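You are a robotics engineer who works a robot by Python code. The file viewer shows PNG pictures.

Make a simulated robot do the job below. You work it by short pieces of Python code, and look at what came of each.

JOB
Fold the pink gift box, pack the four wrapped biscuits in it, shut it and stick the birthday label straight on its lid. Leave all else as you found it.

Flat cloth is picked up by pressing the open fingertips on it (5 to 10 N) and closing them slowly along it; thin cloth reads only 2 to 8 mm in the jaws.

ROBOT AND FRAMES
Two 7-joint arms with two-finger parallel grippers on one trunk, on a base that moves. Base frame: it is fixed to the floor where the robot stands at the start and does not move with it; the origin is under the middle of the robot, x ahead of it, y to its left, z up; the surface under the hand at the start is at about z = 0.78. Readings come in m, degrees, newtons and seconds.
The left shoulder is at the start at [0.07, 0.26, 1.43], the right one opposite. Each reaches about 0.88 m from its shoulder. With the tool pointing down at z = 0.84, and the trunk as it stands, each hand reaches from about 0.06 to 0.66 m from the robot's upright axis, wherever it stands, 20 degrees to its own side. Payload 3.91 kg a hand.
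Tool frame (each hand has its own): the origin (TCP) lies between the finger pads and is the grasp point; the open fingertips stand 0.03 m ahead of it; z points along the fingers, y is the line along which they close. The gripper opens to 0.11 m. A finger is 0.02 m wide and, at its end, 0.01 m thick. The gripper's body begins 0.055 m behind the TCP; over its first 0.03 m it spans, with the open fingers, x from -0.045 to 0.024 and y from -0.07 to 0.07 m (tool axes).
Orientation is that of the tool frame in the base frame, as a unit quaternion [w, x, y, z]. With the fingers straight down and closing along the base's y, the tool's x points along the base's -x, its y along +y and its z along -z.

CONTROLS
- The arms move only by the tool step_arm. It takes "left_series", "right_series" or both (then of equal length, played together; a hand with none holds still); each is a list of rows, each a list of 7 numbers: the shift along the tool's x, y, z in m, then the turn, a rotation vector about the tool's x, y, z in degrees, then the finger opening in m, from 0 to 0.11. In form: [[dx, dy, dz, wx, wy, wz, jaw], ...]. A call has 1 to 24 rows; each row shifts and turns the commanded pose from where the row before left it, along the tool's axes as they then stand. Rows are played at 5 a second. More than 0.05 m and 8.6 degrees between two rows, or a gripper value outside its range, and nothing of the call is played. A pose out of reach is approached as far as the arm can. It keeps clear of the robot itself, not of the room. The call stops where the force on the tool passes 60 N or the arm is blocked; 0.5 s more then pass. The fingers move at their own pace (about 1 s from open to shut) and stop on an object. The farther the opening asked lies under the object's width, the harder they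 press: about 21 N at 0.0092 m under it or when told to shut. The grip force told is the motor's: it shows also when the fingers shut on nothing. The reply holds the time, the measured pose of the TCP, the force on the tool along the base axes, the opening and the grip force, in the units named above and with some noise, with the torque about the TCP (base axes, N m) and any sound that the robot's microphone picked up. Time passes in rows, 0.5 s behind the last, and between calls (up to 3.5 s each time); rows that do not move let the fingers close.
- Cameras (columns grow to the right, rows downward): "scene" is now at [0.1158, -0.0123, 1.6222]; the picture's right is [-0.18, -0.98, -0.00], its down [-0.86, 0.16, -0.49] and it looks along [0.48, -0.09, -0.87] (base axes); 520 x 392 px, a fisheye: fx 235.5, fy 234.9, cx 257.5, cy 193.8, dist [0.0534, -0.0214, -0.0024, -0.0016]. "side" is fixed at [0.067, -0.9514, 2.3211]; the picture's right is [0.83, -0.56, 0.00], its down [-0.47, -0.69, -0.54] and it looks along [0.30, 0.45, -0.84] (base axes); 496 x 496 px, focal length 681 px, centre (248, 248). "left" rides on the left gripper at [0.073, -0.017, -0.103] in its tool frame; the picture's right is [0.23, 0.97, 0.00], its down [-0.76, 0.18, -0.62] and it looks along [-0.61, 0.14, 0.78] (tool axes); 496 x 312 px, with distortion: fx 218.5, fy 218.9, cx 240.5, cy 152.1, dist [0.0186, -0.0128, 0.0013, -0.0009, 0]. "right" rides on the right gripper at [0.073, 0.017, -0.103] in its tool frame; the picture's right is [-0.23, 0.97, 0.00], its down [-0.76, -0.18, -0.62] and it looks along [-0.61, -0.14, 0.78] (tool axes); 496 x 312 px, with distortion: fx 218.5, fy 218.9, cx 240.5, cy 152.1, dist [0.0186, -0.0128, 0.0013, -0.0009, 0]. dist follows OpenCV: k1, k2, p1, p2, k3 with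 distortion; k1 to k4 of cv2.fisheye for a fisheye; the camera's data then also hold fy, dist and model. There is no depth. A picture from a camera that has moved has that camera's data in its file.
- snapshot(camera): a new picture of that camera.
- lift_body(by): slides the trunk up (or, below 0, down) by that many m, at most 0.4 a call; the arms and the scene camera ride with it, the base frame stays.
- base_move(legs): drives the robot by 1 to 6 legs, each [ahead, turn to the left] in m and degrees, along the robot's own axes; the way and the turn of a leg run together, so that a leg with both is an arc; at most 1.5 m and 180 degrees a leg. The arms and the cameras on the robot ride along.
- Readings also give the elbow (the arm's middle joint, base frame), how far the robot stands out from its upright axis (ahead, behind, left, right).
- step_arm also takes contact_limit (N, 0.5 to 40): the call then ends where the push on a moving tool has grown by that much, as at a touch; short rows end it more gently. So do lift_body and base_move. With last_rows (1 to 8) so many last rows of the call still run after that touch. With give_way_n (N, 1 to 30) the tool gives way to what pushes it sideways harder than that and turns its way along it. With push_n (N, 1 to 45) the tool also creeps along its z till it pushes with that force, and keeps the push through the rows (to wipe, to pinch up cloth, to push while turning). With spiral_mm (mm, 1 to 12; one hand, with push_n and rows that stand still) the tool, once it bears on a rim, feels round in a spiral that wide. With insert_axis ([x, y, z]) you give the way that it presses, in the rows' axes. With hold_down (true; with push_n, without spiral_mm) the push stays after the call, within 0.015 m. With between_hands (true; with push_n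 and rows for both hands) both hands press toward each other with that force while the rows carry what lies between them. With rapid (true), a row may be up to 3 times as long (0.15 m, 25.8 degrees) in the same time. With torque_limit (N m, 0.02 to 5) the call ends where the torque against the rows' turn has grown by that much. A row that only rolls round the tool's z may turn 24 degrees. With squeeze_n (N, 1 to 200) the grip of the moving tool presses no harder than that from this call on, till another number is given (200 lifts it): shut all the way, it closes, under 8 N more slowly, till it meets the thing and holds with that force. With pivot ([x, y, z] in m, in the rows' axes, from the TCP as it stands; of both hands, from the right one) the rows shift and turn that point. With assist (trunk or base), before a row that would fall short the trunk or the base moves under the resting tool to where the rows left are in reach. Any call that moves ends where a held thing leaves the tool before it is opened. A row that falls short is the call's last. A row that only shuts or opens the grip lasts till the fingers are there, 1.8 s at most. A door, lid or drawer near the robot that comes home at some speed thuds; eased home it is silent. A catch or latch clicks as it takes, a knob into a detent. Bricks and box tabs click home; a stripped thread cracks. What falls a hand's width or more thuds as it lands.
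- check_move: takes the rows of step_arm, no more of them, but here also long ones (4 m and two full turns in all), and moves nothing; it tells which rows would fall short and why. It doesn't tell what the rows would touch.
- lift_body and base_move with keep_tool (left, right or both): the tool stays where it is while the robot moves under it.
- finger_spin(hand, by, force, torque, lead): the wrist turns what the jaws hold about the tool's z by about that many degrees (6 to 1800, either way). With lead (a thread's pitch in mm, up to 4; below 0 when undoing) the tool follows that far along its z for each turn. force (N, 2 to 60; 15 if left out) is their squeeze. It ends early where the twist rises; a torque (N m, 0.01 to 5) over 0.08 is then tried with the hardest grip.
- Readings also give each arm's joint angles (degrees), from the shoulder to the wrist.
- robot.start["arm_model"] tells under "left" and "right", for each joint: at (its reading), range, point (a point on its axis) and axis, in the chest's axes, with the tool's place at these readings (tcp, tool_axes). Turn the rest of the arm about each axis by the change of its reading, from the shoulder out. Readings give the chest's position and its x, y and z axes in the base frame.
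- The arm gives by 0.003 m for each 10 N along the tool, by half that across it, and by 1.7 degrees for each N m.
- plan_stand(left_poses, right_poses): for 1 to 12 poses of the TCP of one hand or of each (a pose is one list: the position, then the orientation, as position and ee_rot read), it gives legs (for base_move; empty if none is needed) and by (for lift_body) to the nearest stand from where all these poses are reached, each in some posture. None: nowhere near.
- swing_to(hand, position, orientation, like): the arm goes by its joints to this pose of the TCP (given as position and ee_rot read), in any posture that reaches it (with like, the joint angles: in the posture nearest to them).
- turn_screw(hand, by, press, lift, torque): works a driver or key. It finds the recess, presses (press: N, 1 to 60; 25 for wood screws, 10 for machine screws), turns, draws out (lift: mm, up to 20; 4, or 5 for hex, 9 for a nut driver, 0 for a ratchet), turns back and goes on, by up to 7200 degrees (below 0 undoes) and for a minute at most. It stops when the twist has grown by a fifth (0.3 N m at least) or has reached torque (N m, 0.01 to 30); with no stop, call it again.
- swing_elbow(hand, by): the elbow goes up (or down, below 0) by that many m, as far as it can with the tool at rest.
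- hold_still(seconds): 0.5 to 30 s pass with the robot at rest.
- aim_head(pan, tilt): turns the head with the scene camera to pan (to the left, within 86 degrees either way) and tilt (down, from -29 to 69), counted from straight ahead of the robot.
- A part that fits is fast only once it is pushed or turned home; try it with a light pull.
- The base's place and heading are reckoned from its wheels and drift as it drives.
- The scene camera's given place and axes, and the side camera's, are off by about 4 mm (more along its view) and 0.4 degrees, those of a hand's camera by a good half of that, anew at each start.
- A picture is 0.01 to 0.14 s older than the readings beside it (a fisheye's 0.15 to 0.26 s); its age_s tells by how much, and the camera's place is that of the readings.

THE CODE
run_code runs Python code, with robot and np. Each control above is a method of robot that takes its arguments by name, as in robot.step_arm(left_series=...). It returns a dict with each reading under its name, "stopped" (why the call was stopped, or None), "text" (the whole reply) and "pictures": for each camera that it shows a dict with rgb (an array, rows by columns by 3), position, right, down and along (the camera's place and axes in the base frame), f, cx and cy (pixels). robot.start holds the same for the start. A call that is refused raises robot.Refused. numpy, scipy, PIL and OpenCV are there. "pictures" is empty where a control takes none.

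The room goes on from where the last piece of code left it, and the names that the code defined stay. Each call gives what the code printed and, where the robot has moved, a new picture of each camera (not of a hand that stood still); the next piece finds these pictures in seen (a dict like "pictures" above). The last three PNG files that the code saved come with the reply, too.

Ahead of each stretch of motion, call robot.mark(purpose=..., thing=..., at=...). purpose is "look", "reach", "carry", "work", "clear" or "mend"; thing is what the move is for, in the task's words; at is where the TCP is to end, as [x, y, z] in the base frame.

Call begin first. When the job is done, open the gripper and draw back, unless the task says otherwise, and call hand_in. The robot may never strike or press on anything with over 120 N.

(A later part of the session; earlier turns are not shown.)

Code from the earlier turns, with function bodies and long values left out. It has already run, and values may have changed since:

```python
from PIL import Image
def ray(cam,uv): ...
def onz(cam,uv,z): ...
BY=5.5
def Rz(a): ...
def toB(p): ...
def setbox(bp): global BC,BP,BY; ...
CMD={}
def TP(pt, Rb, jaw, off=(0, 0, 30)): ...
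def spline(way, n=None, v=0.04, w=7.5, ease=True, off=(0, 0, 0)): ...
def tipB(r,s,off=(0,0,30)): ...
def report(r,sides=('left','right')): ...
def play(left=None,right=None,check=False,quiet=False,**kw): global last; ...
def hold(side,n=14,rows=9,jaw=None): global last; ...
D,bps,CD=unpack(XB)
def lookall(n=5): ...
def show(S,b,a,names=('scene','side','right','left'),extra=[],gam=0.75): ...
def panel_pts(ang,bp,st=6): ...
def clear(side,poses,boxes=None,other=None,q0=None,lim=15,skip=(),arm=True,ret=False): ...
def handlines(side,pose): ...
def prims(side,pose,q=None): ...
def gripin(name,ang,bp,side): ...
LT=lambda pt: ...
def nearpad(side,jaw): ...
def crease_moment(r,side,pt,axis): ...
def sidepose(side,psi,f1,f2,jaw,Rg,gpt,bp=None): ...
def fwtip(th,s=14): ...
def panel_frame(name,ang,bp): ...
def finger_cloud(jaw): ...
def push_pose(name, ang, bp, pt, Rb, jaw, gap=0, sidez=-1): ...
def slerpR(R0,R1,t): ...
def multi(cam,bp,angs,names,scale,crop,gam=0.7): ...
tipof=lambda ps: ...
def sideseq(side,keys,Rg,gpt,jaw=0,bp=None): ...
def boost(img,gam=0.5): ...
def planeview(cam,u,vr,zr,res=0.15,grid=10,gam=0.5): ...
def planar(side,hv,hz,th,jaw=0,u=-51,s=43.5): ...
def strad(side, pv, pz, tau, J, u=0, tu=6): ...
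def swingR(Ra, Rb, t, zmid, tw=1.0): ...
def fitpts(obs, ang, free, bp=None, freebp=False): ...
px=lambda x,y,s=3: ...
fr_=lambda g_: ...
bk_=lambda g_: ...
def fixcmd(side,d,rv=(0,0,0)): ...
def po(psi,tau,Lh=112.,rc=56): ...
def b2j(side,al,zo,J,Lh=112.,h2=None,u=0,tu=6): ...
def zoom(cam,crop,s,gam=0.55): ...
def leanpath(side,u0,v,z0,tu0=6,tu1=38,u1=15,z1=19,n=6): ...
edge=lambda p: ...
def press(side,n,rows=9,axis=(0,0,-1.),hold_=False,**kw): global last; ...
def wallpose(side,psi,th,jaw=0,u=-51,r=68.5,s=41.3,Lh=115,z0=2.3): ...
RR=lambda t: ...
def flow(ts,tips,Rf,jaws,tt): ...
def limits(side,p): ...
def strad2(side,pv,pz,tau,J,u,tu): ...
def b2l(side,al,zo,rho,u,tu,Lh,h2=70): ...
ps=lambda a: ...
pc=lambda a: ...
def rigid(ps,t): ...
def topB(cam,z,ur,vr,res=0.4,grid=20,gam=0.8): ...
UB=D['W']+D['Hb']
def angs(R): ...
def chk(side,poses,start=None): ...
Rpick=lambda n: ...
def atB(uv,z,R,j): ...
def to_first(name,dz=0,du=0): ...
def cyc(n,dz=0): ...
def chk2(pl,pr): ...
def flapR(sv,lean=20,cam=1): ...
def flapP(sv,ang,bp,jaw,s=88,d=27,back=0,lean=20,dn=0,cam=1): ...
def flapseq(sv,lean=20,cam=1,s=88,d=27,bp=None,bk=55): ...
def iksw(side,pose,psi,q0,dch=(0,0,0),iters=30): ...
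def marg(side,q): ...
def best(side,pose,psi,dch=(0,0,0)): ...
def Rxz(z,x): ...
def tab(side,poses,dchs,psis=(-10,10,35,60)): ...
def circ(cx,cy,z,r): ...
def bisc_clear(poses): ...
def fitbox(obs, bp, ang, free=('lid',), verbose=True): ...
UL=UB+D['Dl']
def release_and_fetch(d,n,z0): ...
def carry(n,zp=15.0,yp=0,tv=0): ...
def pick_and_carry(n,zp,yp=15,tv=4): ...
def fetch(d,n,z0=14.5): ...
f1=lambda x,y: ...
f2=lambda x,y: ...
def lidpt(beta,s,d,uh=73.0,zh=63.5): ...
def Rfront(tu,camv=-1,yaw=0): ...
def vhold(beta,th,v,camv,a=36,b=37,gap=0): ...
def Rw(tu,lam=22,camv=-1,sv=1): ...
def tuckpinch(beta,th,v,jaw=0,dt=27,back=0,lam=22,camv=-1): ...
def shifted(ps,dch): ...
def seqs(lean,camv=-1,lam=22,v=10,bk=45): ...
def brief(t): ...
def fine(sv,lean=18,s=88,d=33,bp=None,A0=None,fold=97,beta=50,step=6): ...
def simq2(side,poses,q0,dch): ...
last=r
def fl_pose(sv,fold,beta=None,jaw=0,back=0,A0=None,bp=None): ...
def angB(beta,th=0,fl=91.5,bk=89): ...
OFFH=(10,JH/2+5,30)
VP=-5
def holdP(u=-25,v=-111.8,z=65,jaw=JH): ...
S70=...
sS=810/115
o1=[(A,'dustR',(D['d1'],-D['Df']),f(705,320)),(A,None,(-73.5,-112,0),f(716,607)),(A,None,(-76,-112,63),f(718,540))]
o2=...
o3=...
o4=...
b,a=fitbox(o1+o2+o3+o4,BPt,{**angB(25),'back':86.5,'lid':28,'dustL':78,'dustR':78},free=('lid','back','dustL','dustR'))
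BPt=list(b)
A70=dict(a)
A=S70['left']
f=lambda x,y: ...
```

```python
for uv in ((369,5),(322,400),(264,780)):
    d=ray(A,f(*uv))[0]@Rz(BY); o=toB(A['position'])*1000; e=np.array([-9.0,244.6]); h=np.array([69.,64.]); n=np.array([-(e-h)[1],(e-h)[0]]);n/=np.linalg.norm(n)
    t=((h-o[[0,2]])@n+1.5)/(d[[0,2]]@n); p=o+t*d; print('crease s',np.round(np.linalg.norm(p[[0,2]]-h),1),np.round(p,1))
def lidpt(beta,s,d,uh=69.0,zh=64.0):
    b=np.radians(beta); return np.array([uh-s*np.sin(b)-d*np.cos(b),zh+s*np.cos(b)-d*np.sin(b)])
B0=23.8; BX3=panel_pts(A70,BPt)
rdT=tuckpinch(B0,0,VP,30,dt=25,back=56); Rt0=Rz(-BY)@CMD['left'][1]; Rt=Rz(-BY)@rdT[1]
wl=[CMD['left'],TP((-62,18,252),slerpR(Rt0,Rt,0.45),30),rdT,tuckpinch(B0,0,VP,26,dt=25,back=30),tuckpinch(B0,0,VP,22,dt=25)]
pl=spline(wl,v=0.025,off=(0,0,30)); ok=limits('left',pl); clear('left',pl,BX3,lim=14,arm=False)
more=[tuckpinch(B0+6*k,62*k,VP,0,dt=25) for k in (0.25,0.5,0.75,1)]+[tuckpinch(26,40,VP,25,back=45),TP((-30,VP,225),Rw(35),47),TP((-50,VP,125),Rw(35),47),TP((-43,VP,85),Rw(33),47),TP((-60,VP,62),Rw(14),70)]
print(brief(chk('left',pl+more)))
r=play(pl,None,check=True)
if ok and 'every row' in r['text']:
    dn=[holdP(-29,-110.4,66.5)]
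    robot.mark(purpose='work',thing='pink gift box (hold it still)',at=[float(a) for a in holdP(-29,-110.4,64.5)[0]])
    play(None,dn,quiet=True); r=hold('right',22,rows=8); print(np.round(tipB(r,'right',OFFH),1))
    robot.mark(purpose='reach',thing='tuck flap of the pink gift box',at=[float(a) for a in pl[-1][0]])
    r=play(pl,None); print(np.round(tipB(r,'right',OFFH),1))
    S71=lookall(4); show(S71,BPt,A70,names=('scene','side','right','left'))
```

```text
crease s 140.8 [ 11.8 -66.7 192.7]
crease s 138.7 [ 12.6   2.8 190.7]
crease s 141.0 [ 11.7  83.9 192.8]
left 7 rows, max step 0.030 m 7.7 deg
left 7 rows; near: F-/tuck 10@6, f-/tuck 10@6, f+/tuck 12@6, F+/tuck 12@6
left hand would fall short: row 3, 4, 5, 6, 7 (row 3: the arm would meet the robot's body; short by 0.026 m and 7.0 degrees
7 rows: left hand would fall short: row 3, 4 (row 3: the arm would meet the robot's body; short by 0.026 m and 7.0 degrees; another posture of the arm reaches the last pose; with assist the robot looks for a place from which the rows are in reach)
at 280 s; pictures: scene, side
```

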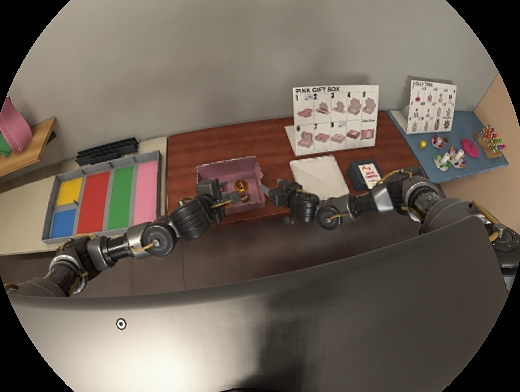

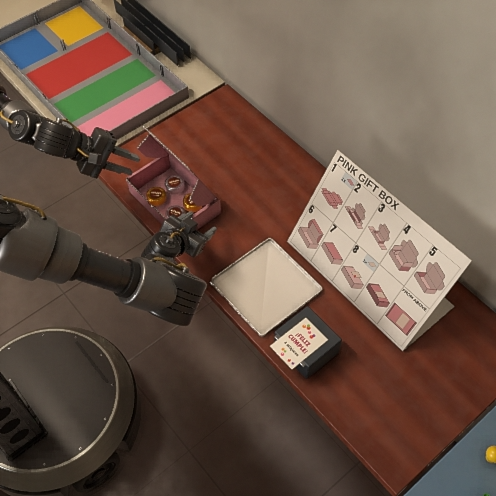

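```python
def approachT(v,lam,dt=25):
    bk=34/np.cos(np.radians(lam))+22+10*np.tan(np.radians(lam))
    rdT=tuckpinch(B0,0,v,30,dt=dt,back=bk,lam=lam); Rt=Rz(-BY)@rdT[1]; e=tipof(rdT); s0=tipof(CMD['left'])
    wl=[CMD['left'],TP((-62,0.5*(e[1]+s0[1]),250),slerpR(Rt0,Rt,0.45),30),rdT,tuckpinch(B0,0,v,26,dt=dt,back=bk*0.55,lam=lam),tuckpinch(B0,0,v,22,dt=dt,lam=lam)]
    return spline(wl,v=0.025,off=(0,0,30))
for lam in (22,32,42):
  for v in (-5,20,40):
    pl=approachT(v,lam)
    more=[tuckpinch(B0+6*k,62*k,v,0,dt=25,lam=lam) for k in (0.25,0.5,0.75,1)]+[tuckpinch(26,40,v,25,back=45,lam=lam),TP((-30,v,225),Rw(35),47),TP((-50,0,125),Rw(35),47),TP((-43,0,85),Rw(33),47),TP((-60,0,62),Rw(14),70)]
    print(lam,v,len(pl),brief(chk('left',pl)),'##',brief(chk('left',pl+more)))
```

```text
22 -5 8 left hand would fall short: row 3, 4, 5 (row 3: the arm would meet the robot's body; short by 0.019 m and 5.0 degrees ## left hand would fall short: row 3, 4, 5, 6, 7, 8 (row 3: the arm would meet the robot's body; short by 0.019 m and 5.0 degrees
22 20 8 left hand would fall short: row 3, 4, 5 (row 3: the arm would meet the robot's body; short by 0.019 m and 5.0 degrees ## left hand would fall short: row 3, 4, 5, 6, 7, 8 (row 3: the arm would meet the robot's body; short by 0.019 m and 5.0 degrees
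22 40 9 left hand would fall short: row 3, 4, 5 (row 3: joint 7 at its end (1 is at the shoulder); short by 0.011 m and 2.0 degrees ## left hand would fall short: row 3, 4, 5, 6, 7, 8, 9 (row 3: joint 7 at its end (1 is at the shoulder); short by 0.011 m and 2.0 degrees
32 -5 8 left hand would fall short: row 3, 4 (row 3: the arm would meet the robot's body; short by 0.021 m and 6.0 degrees ## left hand would fall short: row 3, 4, 5, 6, 7, 8 (row 3: the arm would meet the robot's body; short by 0.021 m and 6.0 degrees
32 20 9 left hand would fall short: row 3, 4, 5 (row 3: the arm would meet the robot's body; short by 0.017 m and 4.0 degrees ## left hand would fall short: row 3, 4, 5, 6, 7, 8, 9 (row 3: the arm would meet the robot's body; short by 0.017 m and 4.0 degrees
32 40 9 left hand would fall short: row 3, 4, 5 (row 3: joint 5, 7 at its end (1 is at the shoulder); short by 0.012 m and 3.0 degrees ## left hand would fall short: row 3, 4, 5, 6, 7, 8, 9 (row 3: joint 5, 7 at its end (1 is at the shoulder); short by 0.012 m and 3.0 degrees
42 -5 10 left hand would fall short: row 3, 4, 5 (row 3: joint 5, 7 at its end (1 is at the shoulder); short by 0.007 m and 2.0 degrees ## left hand would fall short: row 3, 4, 5, 6, 7, 8 (row 3: joint 5, 7 at its end (1 is at the shoulder); short by 0.007 m and 2.0 degrees
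42 20 10 left hand would fall short: row 3, 4, 5, 6 (row 3: joint 5, 7 at its end (1 is at the shoulder); short by 0.008 m and 2.0 degrees ## left hand would fall short: row 3, 4, 5, 6, 7, 8, 9 (row 3: joint 5, 7 at its end (1 is at the shoulder); short by 0.008 m and 2.0 degrees
42 40 10 left hand would fall short: row 3, 4, 5, 6 (row 3: joint 5, 7 at its end (1 is at the shoulder); short by 0.008 m and 2.0 degrees ## left hand would fall short: row 3, 4, 5, 6, 7, 8, 9, 10 (row 3: joint 5, 7 at its end (1 is at the shoulder); short by 0.008 m and 2.0 degrees
at 280 s; pictures: scene, side
```

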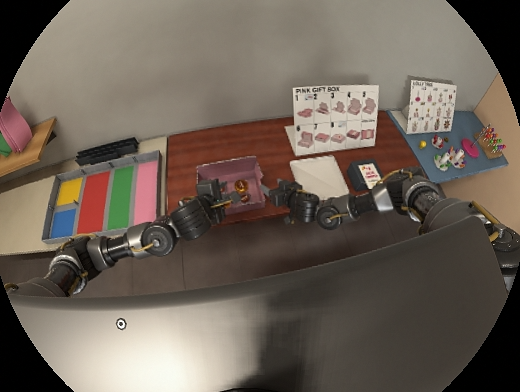

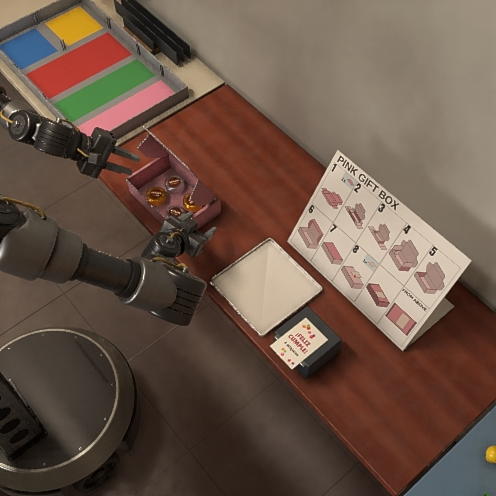

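```python
VP=-22; LAM=22
def edgeP(beta,tu,jaw,depth,gap,v=VP):
    # upper pad 'gap' mm off the tuck's free edge, its tip 'depth' mm past it (flat tuck)
    e=lidpt(beta,196,-1.5); t=np.radians(tu); f=np.array([np.sin(t),-np.cos(t)]); n=np.array([np.cos(t),np.sin(t)])
    p=e+f*depth+n*(gap-jaw/2); return TP((p[0],v+(25-depth)*np.tan(np.radians(LAM)),p[1]),Rw(tu,LAM),jaw)
def pushP(beta,th,tu,jaw,bpad,v=VP,lam=LAM,gap=0):
    # upper fingertip on the tuck's outer face; bpad = place of the pad's tip edge along the tuck
    R=Rw(tu,lam); up=1 if R[2,1]*np.sin(np.radians(tu))+R[0,1]*np.cos(np.radians(tu))>0 else -1
    a=np.radians(beta+th); t=np.array([-np.sin(a),0,np.cos(a)]); n=np.array([np.cos(a),0,np.sin(a)]); h=lidpt(beta,138.5,0); h=np.array([h[0],v,h[1]])
    pad=np.array([0,up*jaw/2,30.]); C=np.array([(x,up*(jaw/2+y),z) for x in (-10,10) for y,z in ((0,30),(6,30),(8.5,28.5),(9.5,26))])
    lift=-((C-pad)@R.T@n).min()
    return TP(h+t*bpad+n*(1.5+lift+gap),R,jaw,off=pad)
hook=[CMD['left'],edgeP(23.2,46,36,-22,8),edgeP(23.2,46,36,4,7),edgeP(23.2,46,36,24,3)]
ph=spline(hook,v=0.022,off=(0,0,30))
pull=[edgeP(b,46,36,24+(b-23)/22*2,0) for b in (24.5,27,30,33,36,39,42,44,45)]
print(np.round([tipof(p) for p in ph+pull]).tolist())
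clear('left',ph,BX3,lim=14,arm=False)
more=[tuckpinch(45,0,VP,0,dt=31),tuckpinch(44,30,VP,0,dt=31),tuckpinch(42,60,VP,0,dt=31),pushP(46,75,85,45,42),pushP(52,92,68,50,45),pushP(58,104,58,50,46),pushP(72,104,56,50,46)]
print([np.round(tipof(p)).tolist() for p in more])
print(brief(chk('left',ph+pull[::2]+more)))
for p,(b_,t_) in zip(more,((45,0),(44,30),(42,60),(46,75),(52,92),(58,104),(72,104))):
    clear('left',[p],{k:v for k,v in panel_pts(angB(b_,t_,bk=92.7),BPt).items()},lim=20,arm=False)
```

```text
[[-76.0, 15.0, 231.0], [-56.0, 8.0, 247.0], [-34.0, -1.0, 253.0], [-15.0, -11.0, 239.0], [-4.0, -18.0, 224.0], [0.0, -22.0, 217.0], [-6.0, -22.0, 213.0], [-14.0, -22.0, 209.0], [-22.0, -22.0, 204.0], [-31.0, -22.0, 199.0], [-39.0, -22.0, 193.0], [-47.0, -22.0, 187.0], [-55.0, -22.0, 180.0], [-60.0, -22.0, 175.0], [-62.0, -22.0, 173.0]]
left 6 rows; near: F-/tuck 5@5, f-/tuck 5@5
[[-51.0, -22.0, 184.0], [-57.0, -22.0, 172.0], [-54.0, -22.0, 160.0], [-70.0, -22.0, 119.0], [-80.0, -22.0, 93.0], [-82.0, -22.0, 74.0], [-88.0, -22.0, 41.0]]
every row is in reach
left 1 rows; near: F-/tuck -1@0, f-/tuck -1@0, f+/tuck 1@0, F+/tuck 1@0
left 1 rows; near: f-/tuck -1@0, F-/tuck -1@0, f+/tuck 1@0, F+/tuck 1@0
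left 1 rows; near: F-/tuck -1@0, f-/tuck -1@0, f+/tuck 1@0, F+/tuck 1@0
left 1 rows; near: f-/tuck 4@0, F-/tuck 12@0
left 1 rows; near: f-/tuck 2@0, f+/front 10@0
left 1 rows; near: f-/tuck 1@0, f+/front 17@0, F-/tuck 17@0
left 1 rows; near: f-/front -1@0, f-/tuck 2@0, f+/table 11@0, F-/tuck 13@0, F-/front 14@0
at 280 s; pictures: scene, side
```

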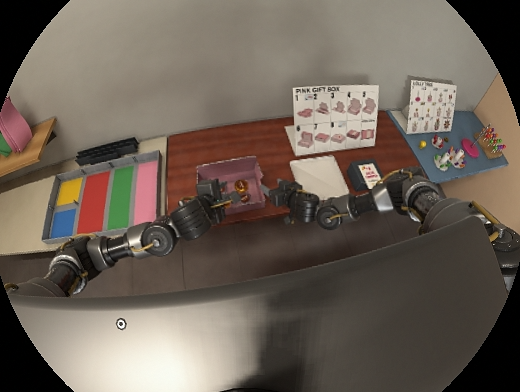

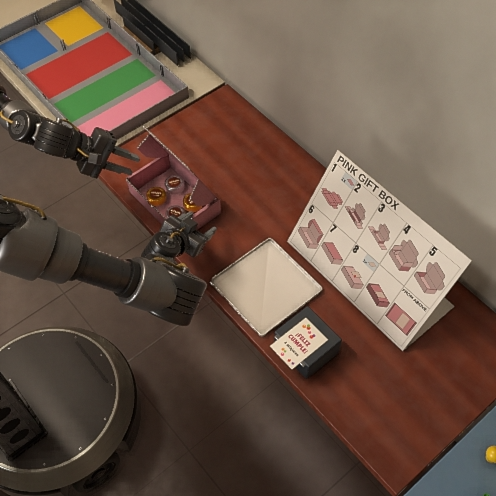

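```python
ok=limits('left',ph+pull); r=play(ph+pull,None,check=True)
if ok and 'every row' in r['text']:
    robot.mark(purpose='work',thing='pink gift box (hold it still)',at=[float(a) for a in holdP(-29,-110.4,64.5)[0]])
    play(None,[holdP(-29,-110.4,66.5)],quiet=True); r=hold('right',24,rows=8); print(np.round(tipB(r,'right',OFFH),1))
    if r['stopped'] is None and r['right_wrist_force'][2]>15 and tipB(r,'right',OFFH)[2]>58:
        robot.mark(purpose='reach',thing='tuck flap of the pink gift box',at=[float(a) for a in ph[-1][0]])
        r=play(ph,None); print(np.round(tipB(r,'right',OFFH),1))
    S71=lookall(4); show(S71,BPt,A70,names=('scene','side','right','left'))
```

```text
left 15 rows, max step 0.027 m 0.1 deg
15 rows: every row is in reach
t 282.3 stopped: None
  left tip [-89.8  18.  216.3] err [-1.9 -0.4  0.5] [ 0.1 -0.2  0.3] F [ 0.4 -0.3 -0.7] T [ 0.01 -0.01  0.02] gap 0.0296 0.2 q [ 36  25 -83 116  13 -69 160]
  right tip [ -11.  -144.9   65. ] err [ 2.5  0.2 -4.6] [ 2.1 -1.4 -0.1] F [-0.9 -4.4 24.7] T [ 1.01 -0.24  0.  ] gap 0.0645 0.3 q [  43   31 -111   80   35  -29   82]
  > right joints allow a turn about the tool's z of: [170.0, -270.0]
  > stops so far: 1, the hardest at 81 N
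[ -26.  -109.6   63.8]
t 284.0 stopped: None
  left tip [ -0.6 -19.6 217.7] err [-0.7  1.8  0.4] [ 0.4 -0.2  0.2] F [0.4 0.1 1. ] T [-0.01 -0.02  0.01] gap 0.0359 0.1 q [ 24   9 -50 100  -5 -63 144]
  right tip [ -11.  -144.7   65. ] err [0.  0.1 0. ] [0.  0.1 0.2] F [-0.5 -4.9 23.6] T [ 0.97 -0.18 -0.01] gap 0.0645 0.3 q [  43   31 -111   80   35  -29   82]
  > left joints allow a turn about the tool's z of: [360.0, -60.0]
  > stops so far: 1, the hardest at 81 N
[ -26.1 -109.5   63.8]
at 284 s; pictures: scene, right, left, side, o_right.png, o_left.png, o_fix.png
```

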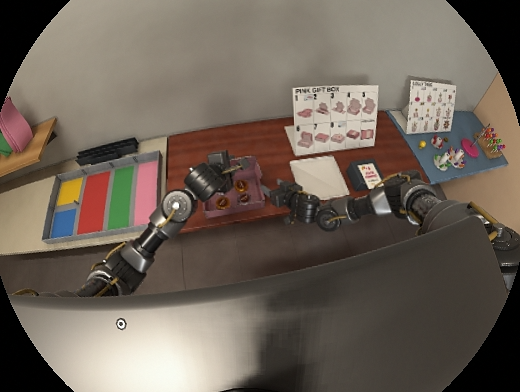

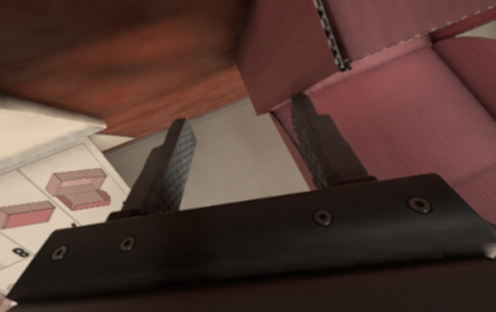

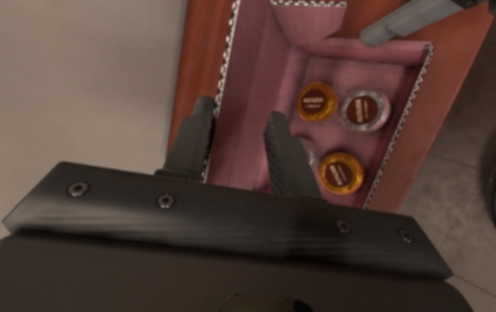

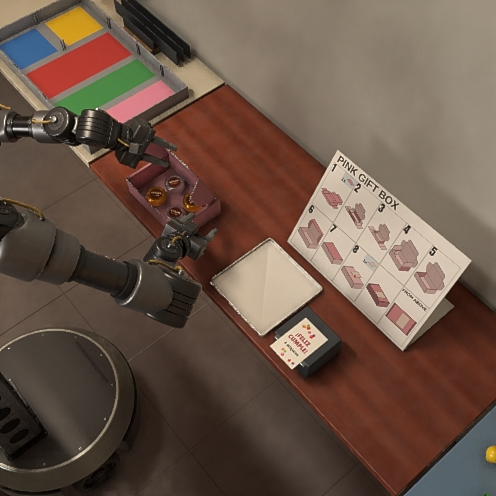

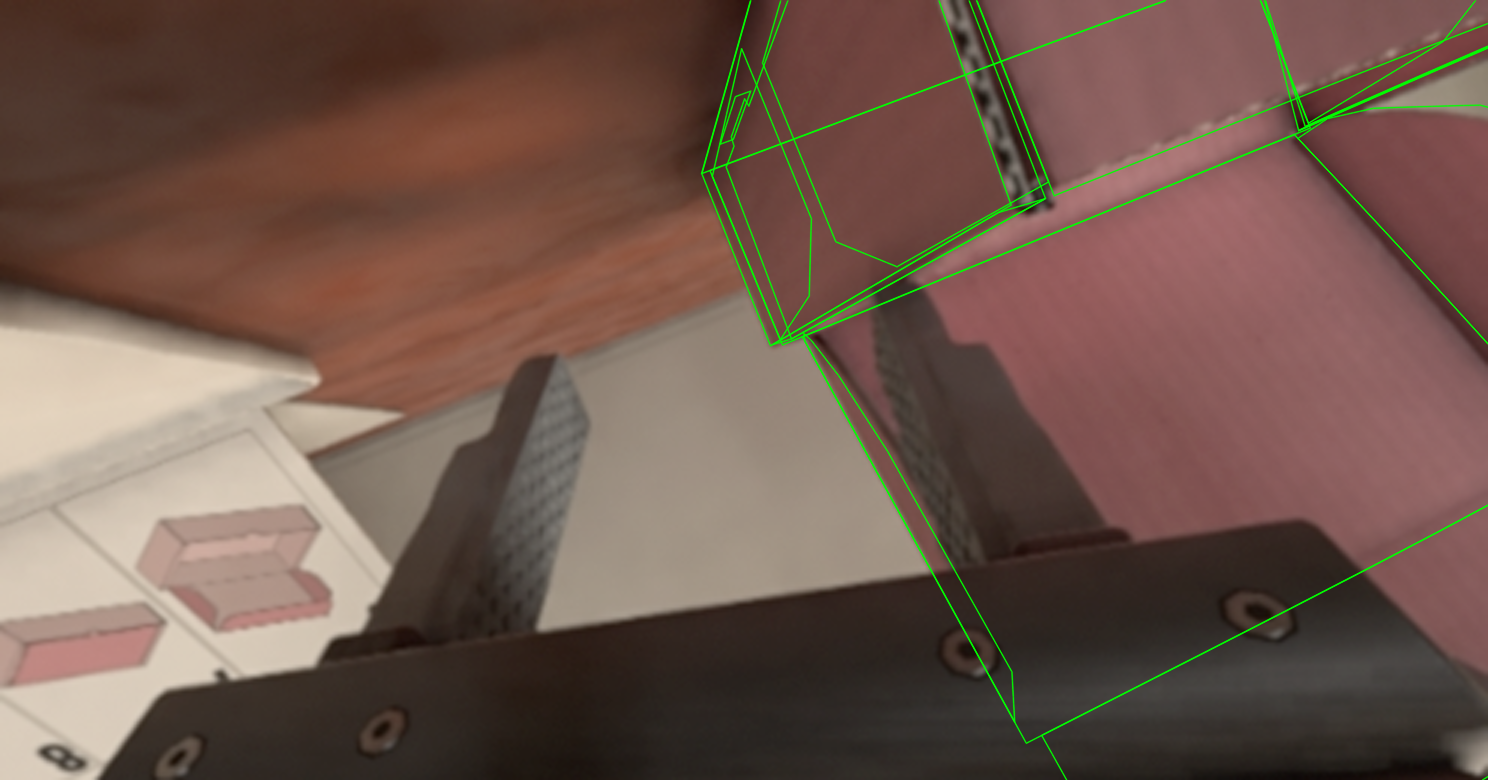

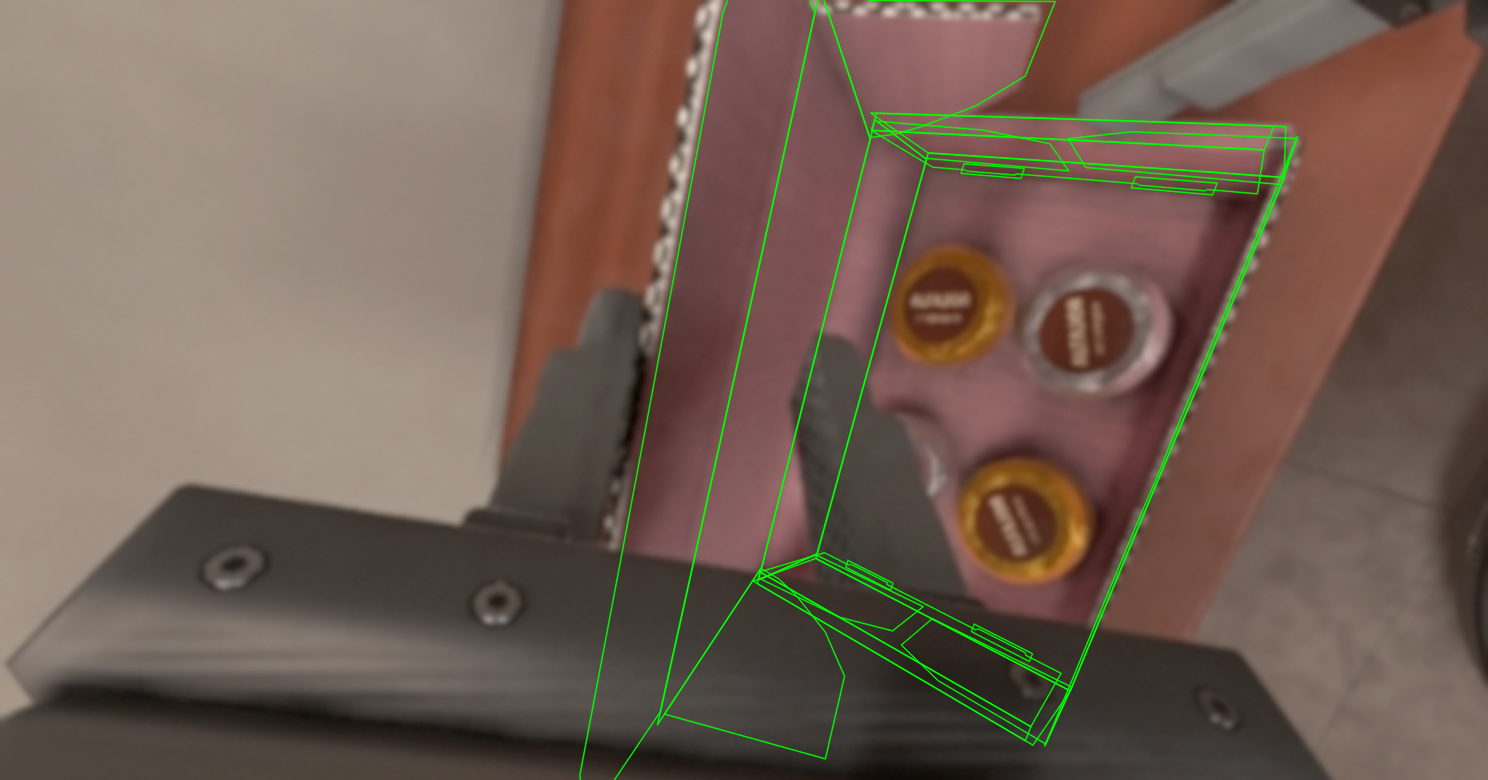

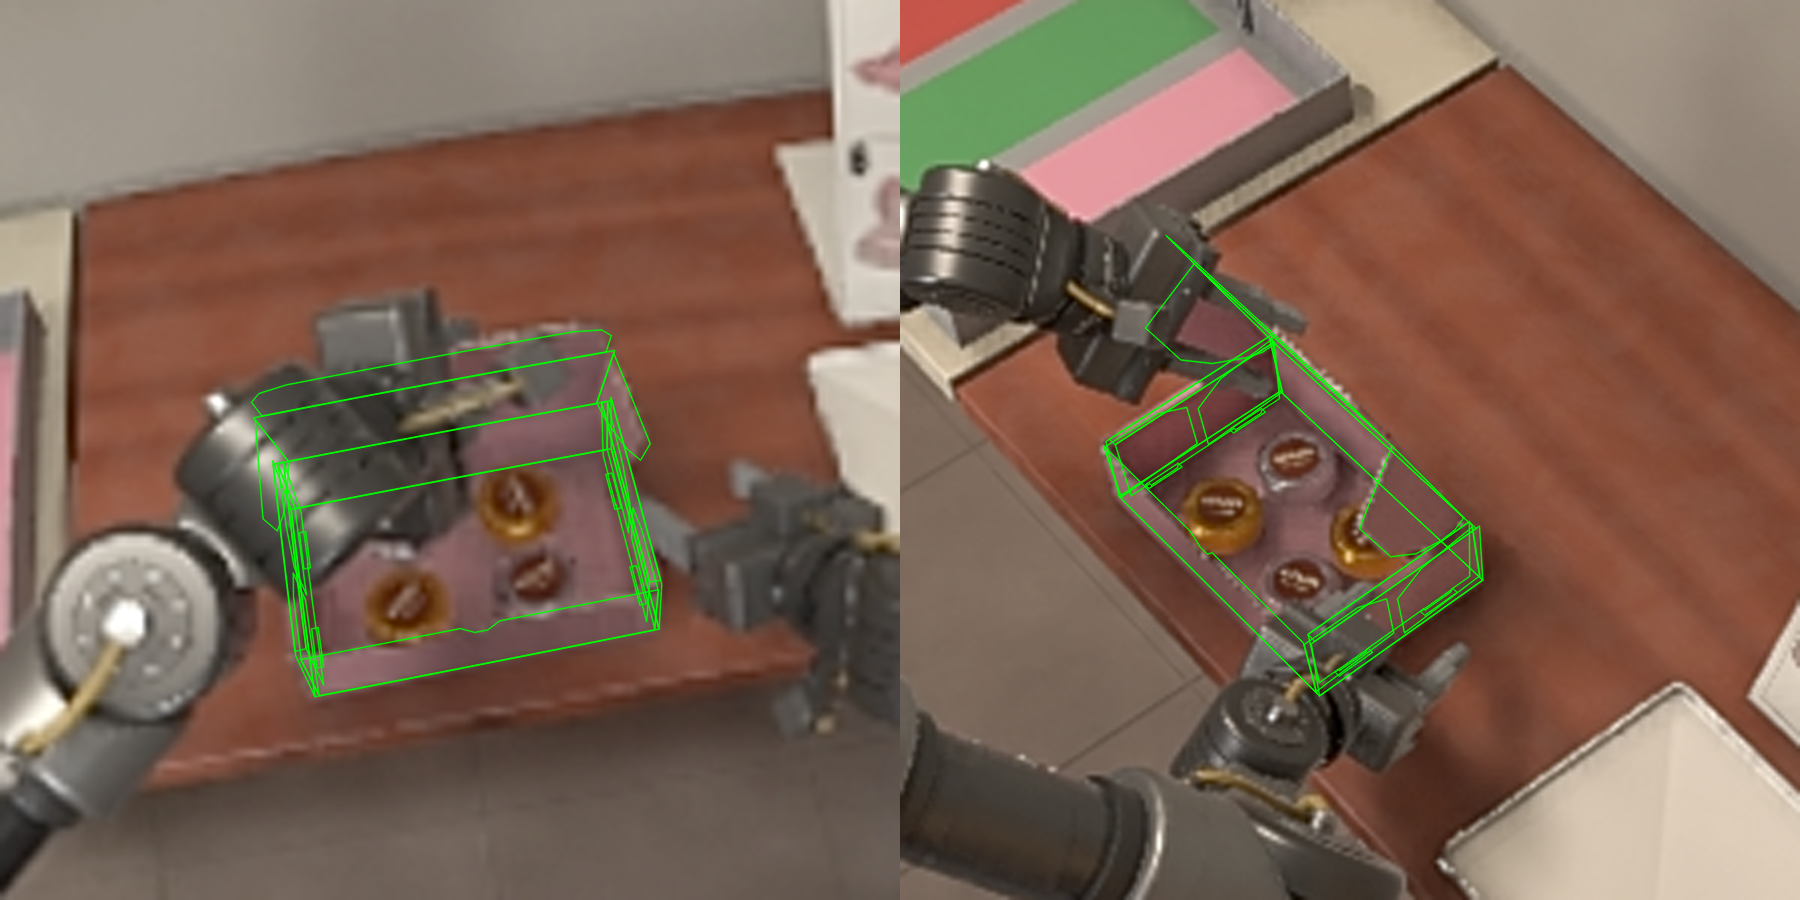

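```python
robot.mark(purpose='work',thing='lid of the pink gift box',at=[float(a) for a in pull[-1][0]])
r=play(pull,None,contact_limit=4.5)
A72=angB(45,0,89,92.7); S72=lookall(4); show(S72,BPt,A72,names=('scene','side','right','left'))
```

```text
t 286.3 stopped: stopped in row 5 (left hand): the force on the tool changed by as much as was asked; the commanded pose now lies on the row's line, as far along as the tool got
  left tip [-29.  -20.4 203. ] err [33.1  1.8 30.1] [-0.  -0.6  0.4] F [1.3 1.4 3.1] T [-0.03 -0.07  0.05] gap 0.0361 1.4 q [ 23  12 -57 102   6 -62 141]
  right tip [ -10.9 -146.7   65. ] err [ 0.2 -1.8  0.1] [-0.1  0.1  0.1] F [-1.1 -4.4 23. ] T [ 0.96 -0.19 -0.01] gap 0.0648 0.9 q [  43   31 -111   80   35  -29   82]
  > left joints allow a turn about the tool's z of: [360.0, -70.0]
  > stops so far: 1, the hardest at 81 N
  > stopped in row 5 (left hand): the force on the tool changed by as much as was asked; the commanded pose now lies on the row's line, as far along as the tool got
at 286 s; pictures: scene, left, side, o_right.png, o_left.png, o_fix.png
```

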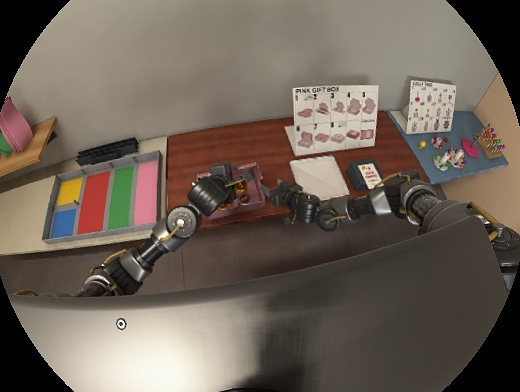

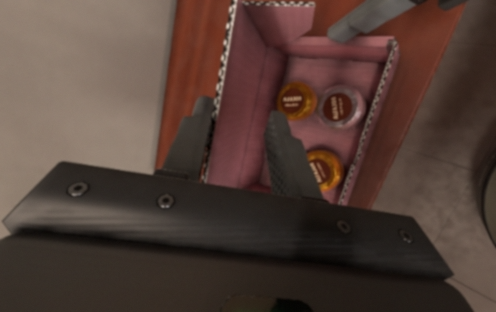

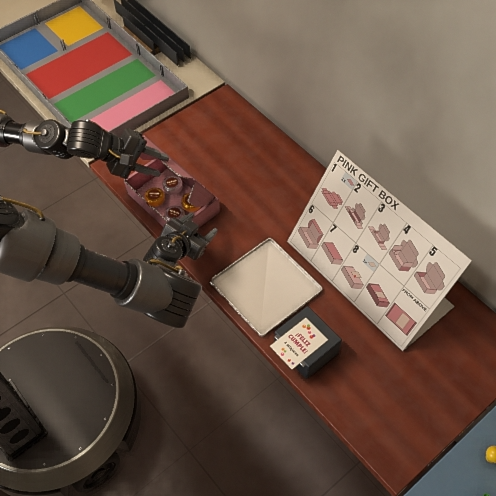

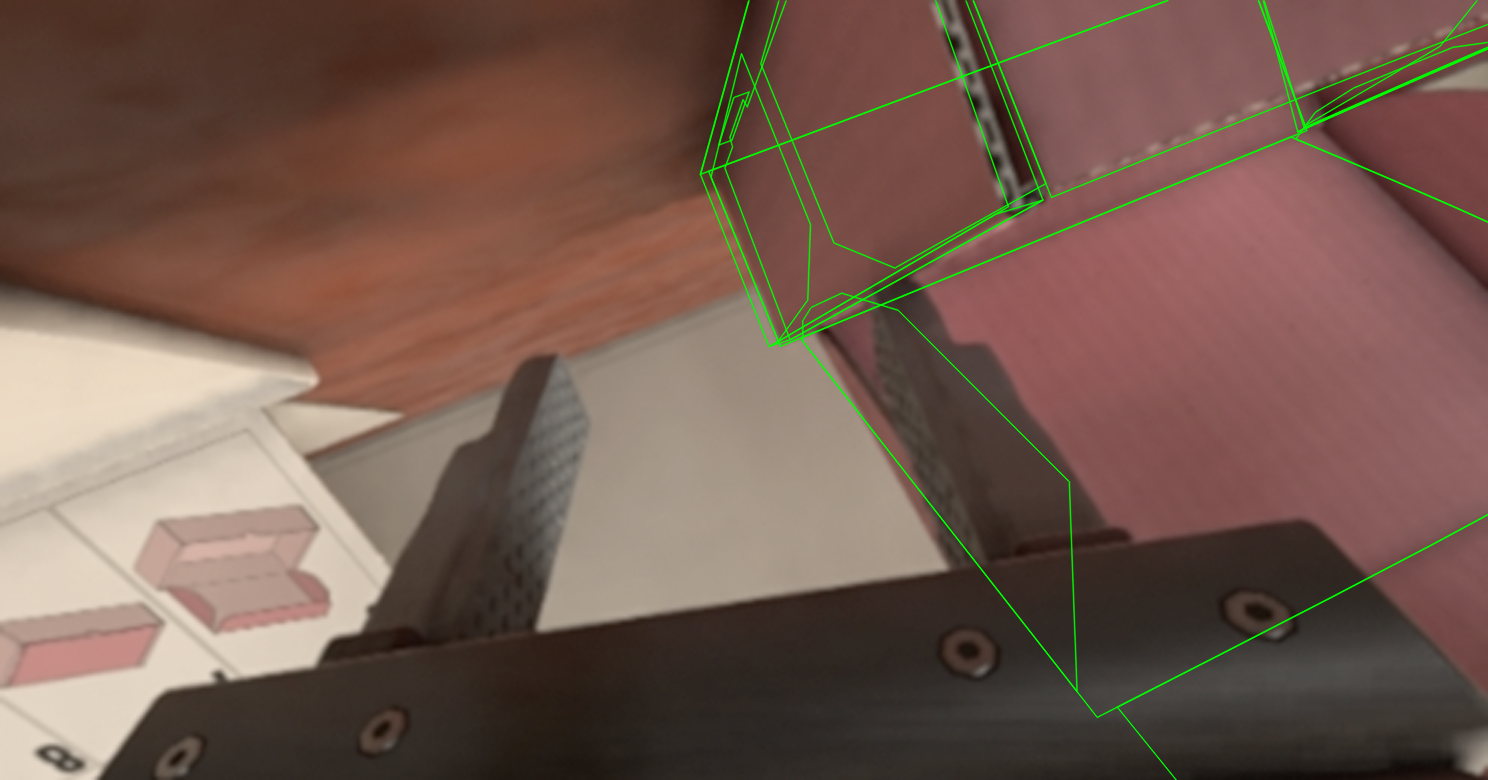

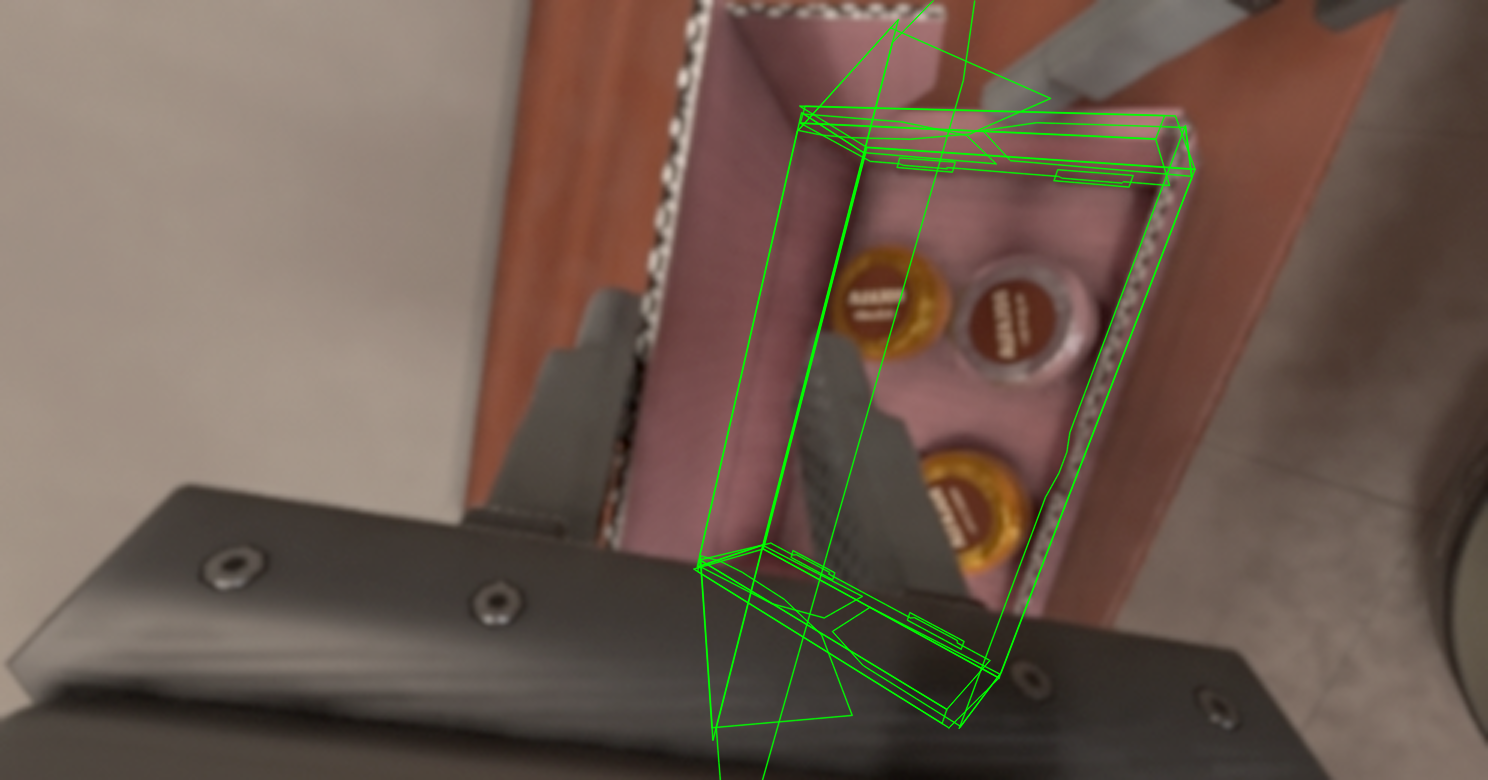

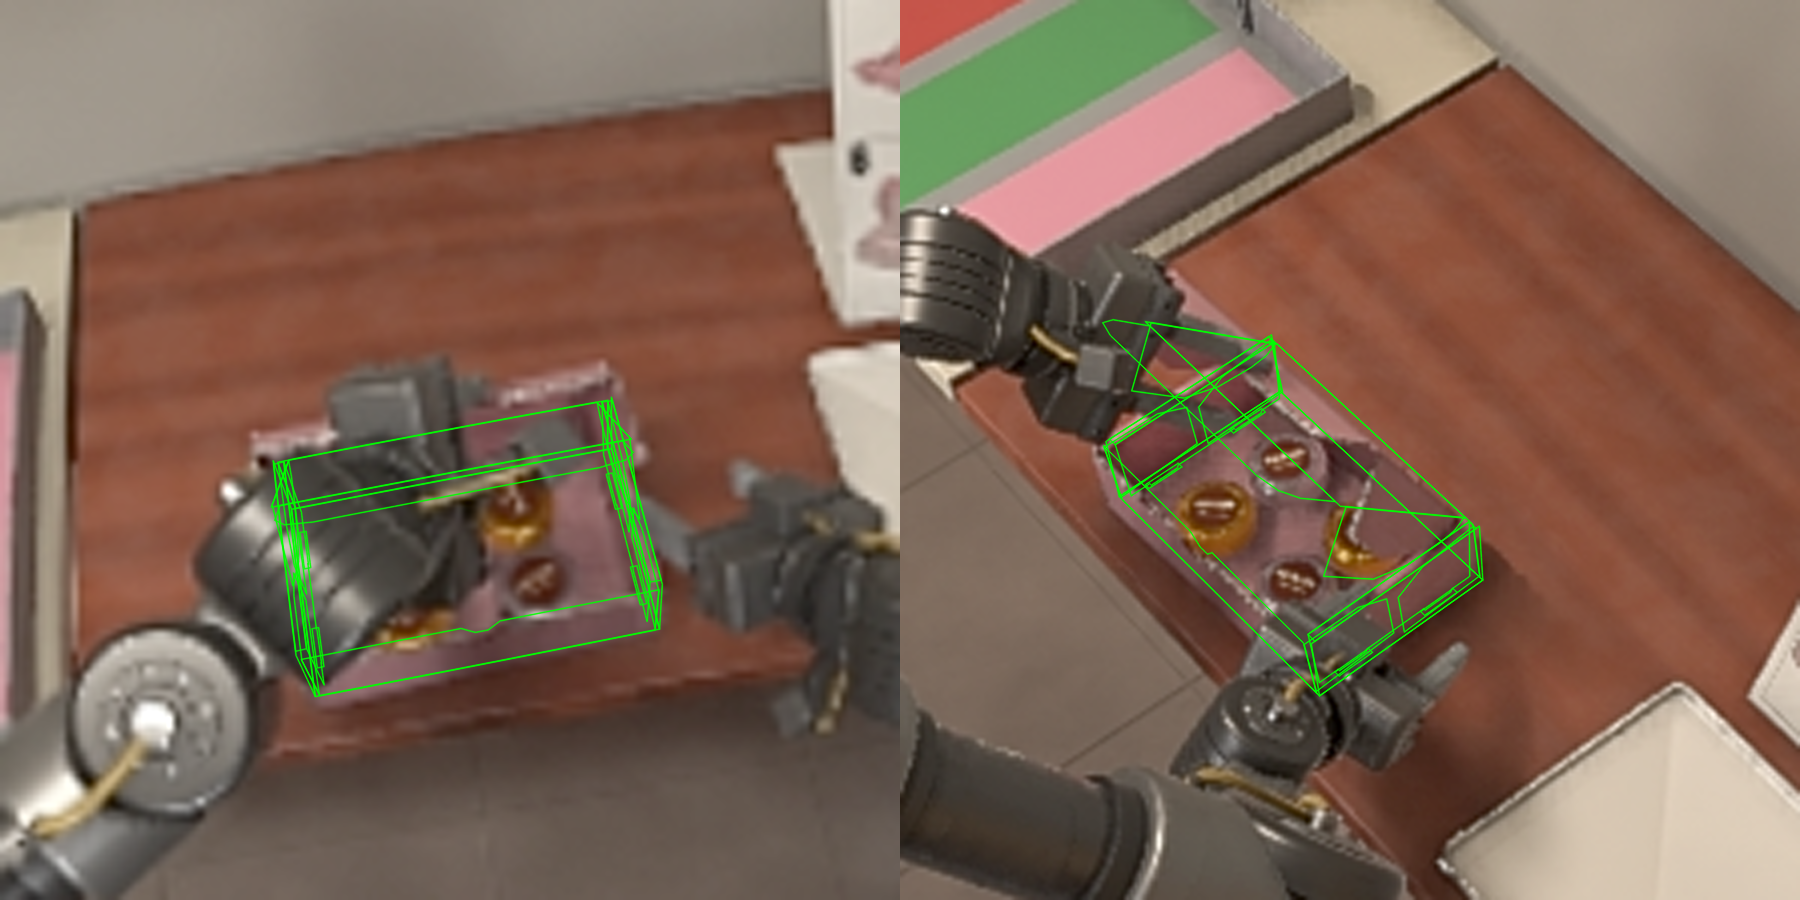

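```python
Image.fromarray(np.concatenate([zoom(S71['left'],(250,0,370,70),10,0.6),zoom(S72['left'],(225,0,345,70),10,0.6)],0)).save('a1.png')
Image.fromarray(np.concatenate([zoom(S71['right'],(240,0,496,150),5,0.55),zoom(S72['right'],(240,0,496,150),5,0.55)],0)).save('a2.png')
Image.fromarray(np.concatenate([zoom(S72['scene'],(185,140,285,230),9,0.7),zoom(S72['side'],(120,120,230,235),810/115,0.7)],1)).save('a3.png')
```

```text
at 286 s; pictures: a1.png, a2.png, a3.png
```

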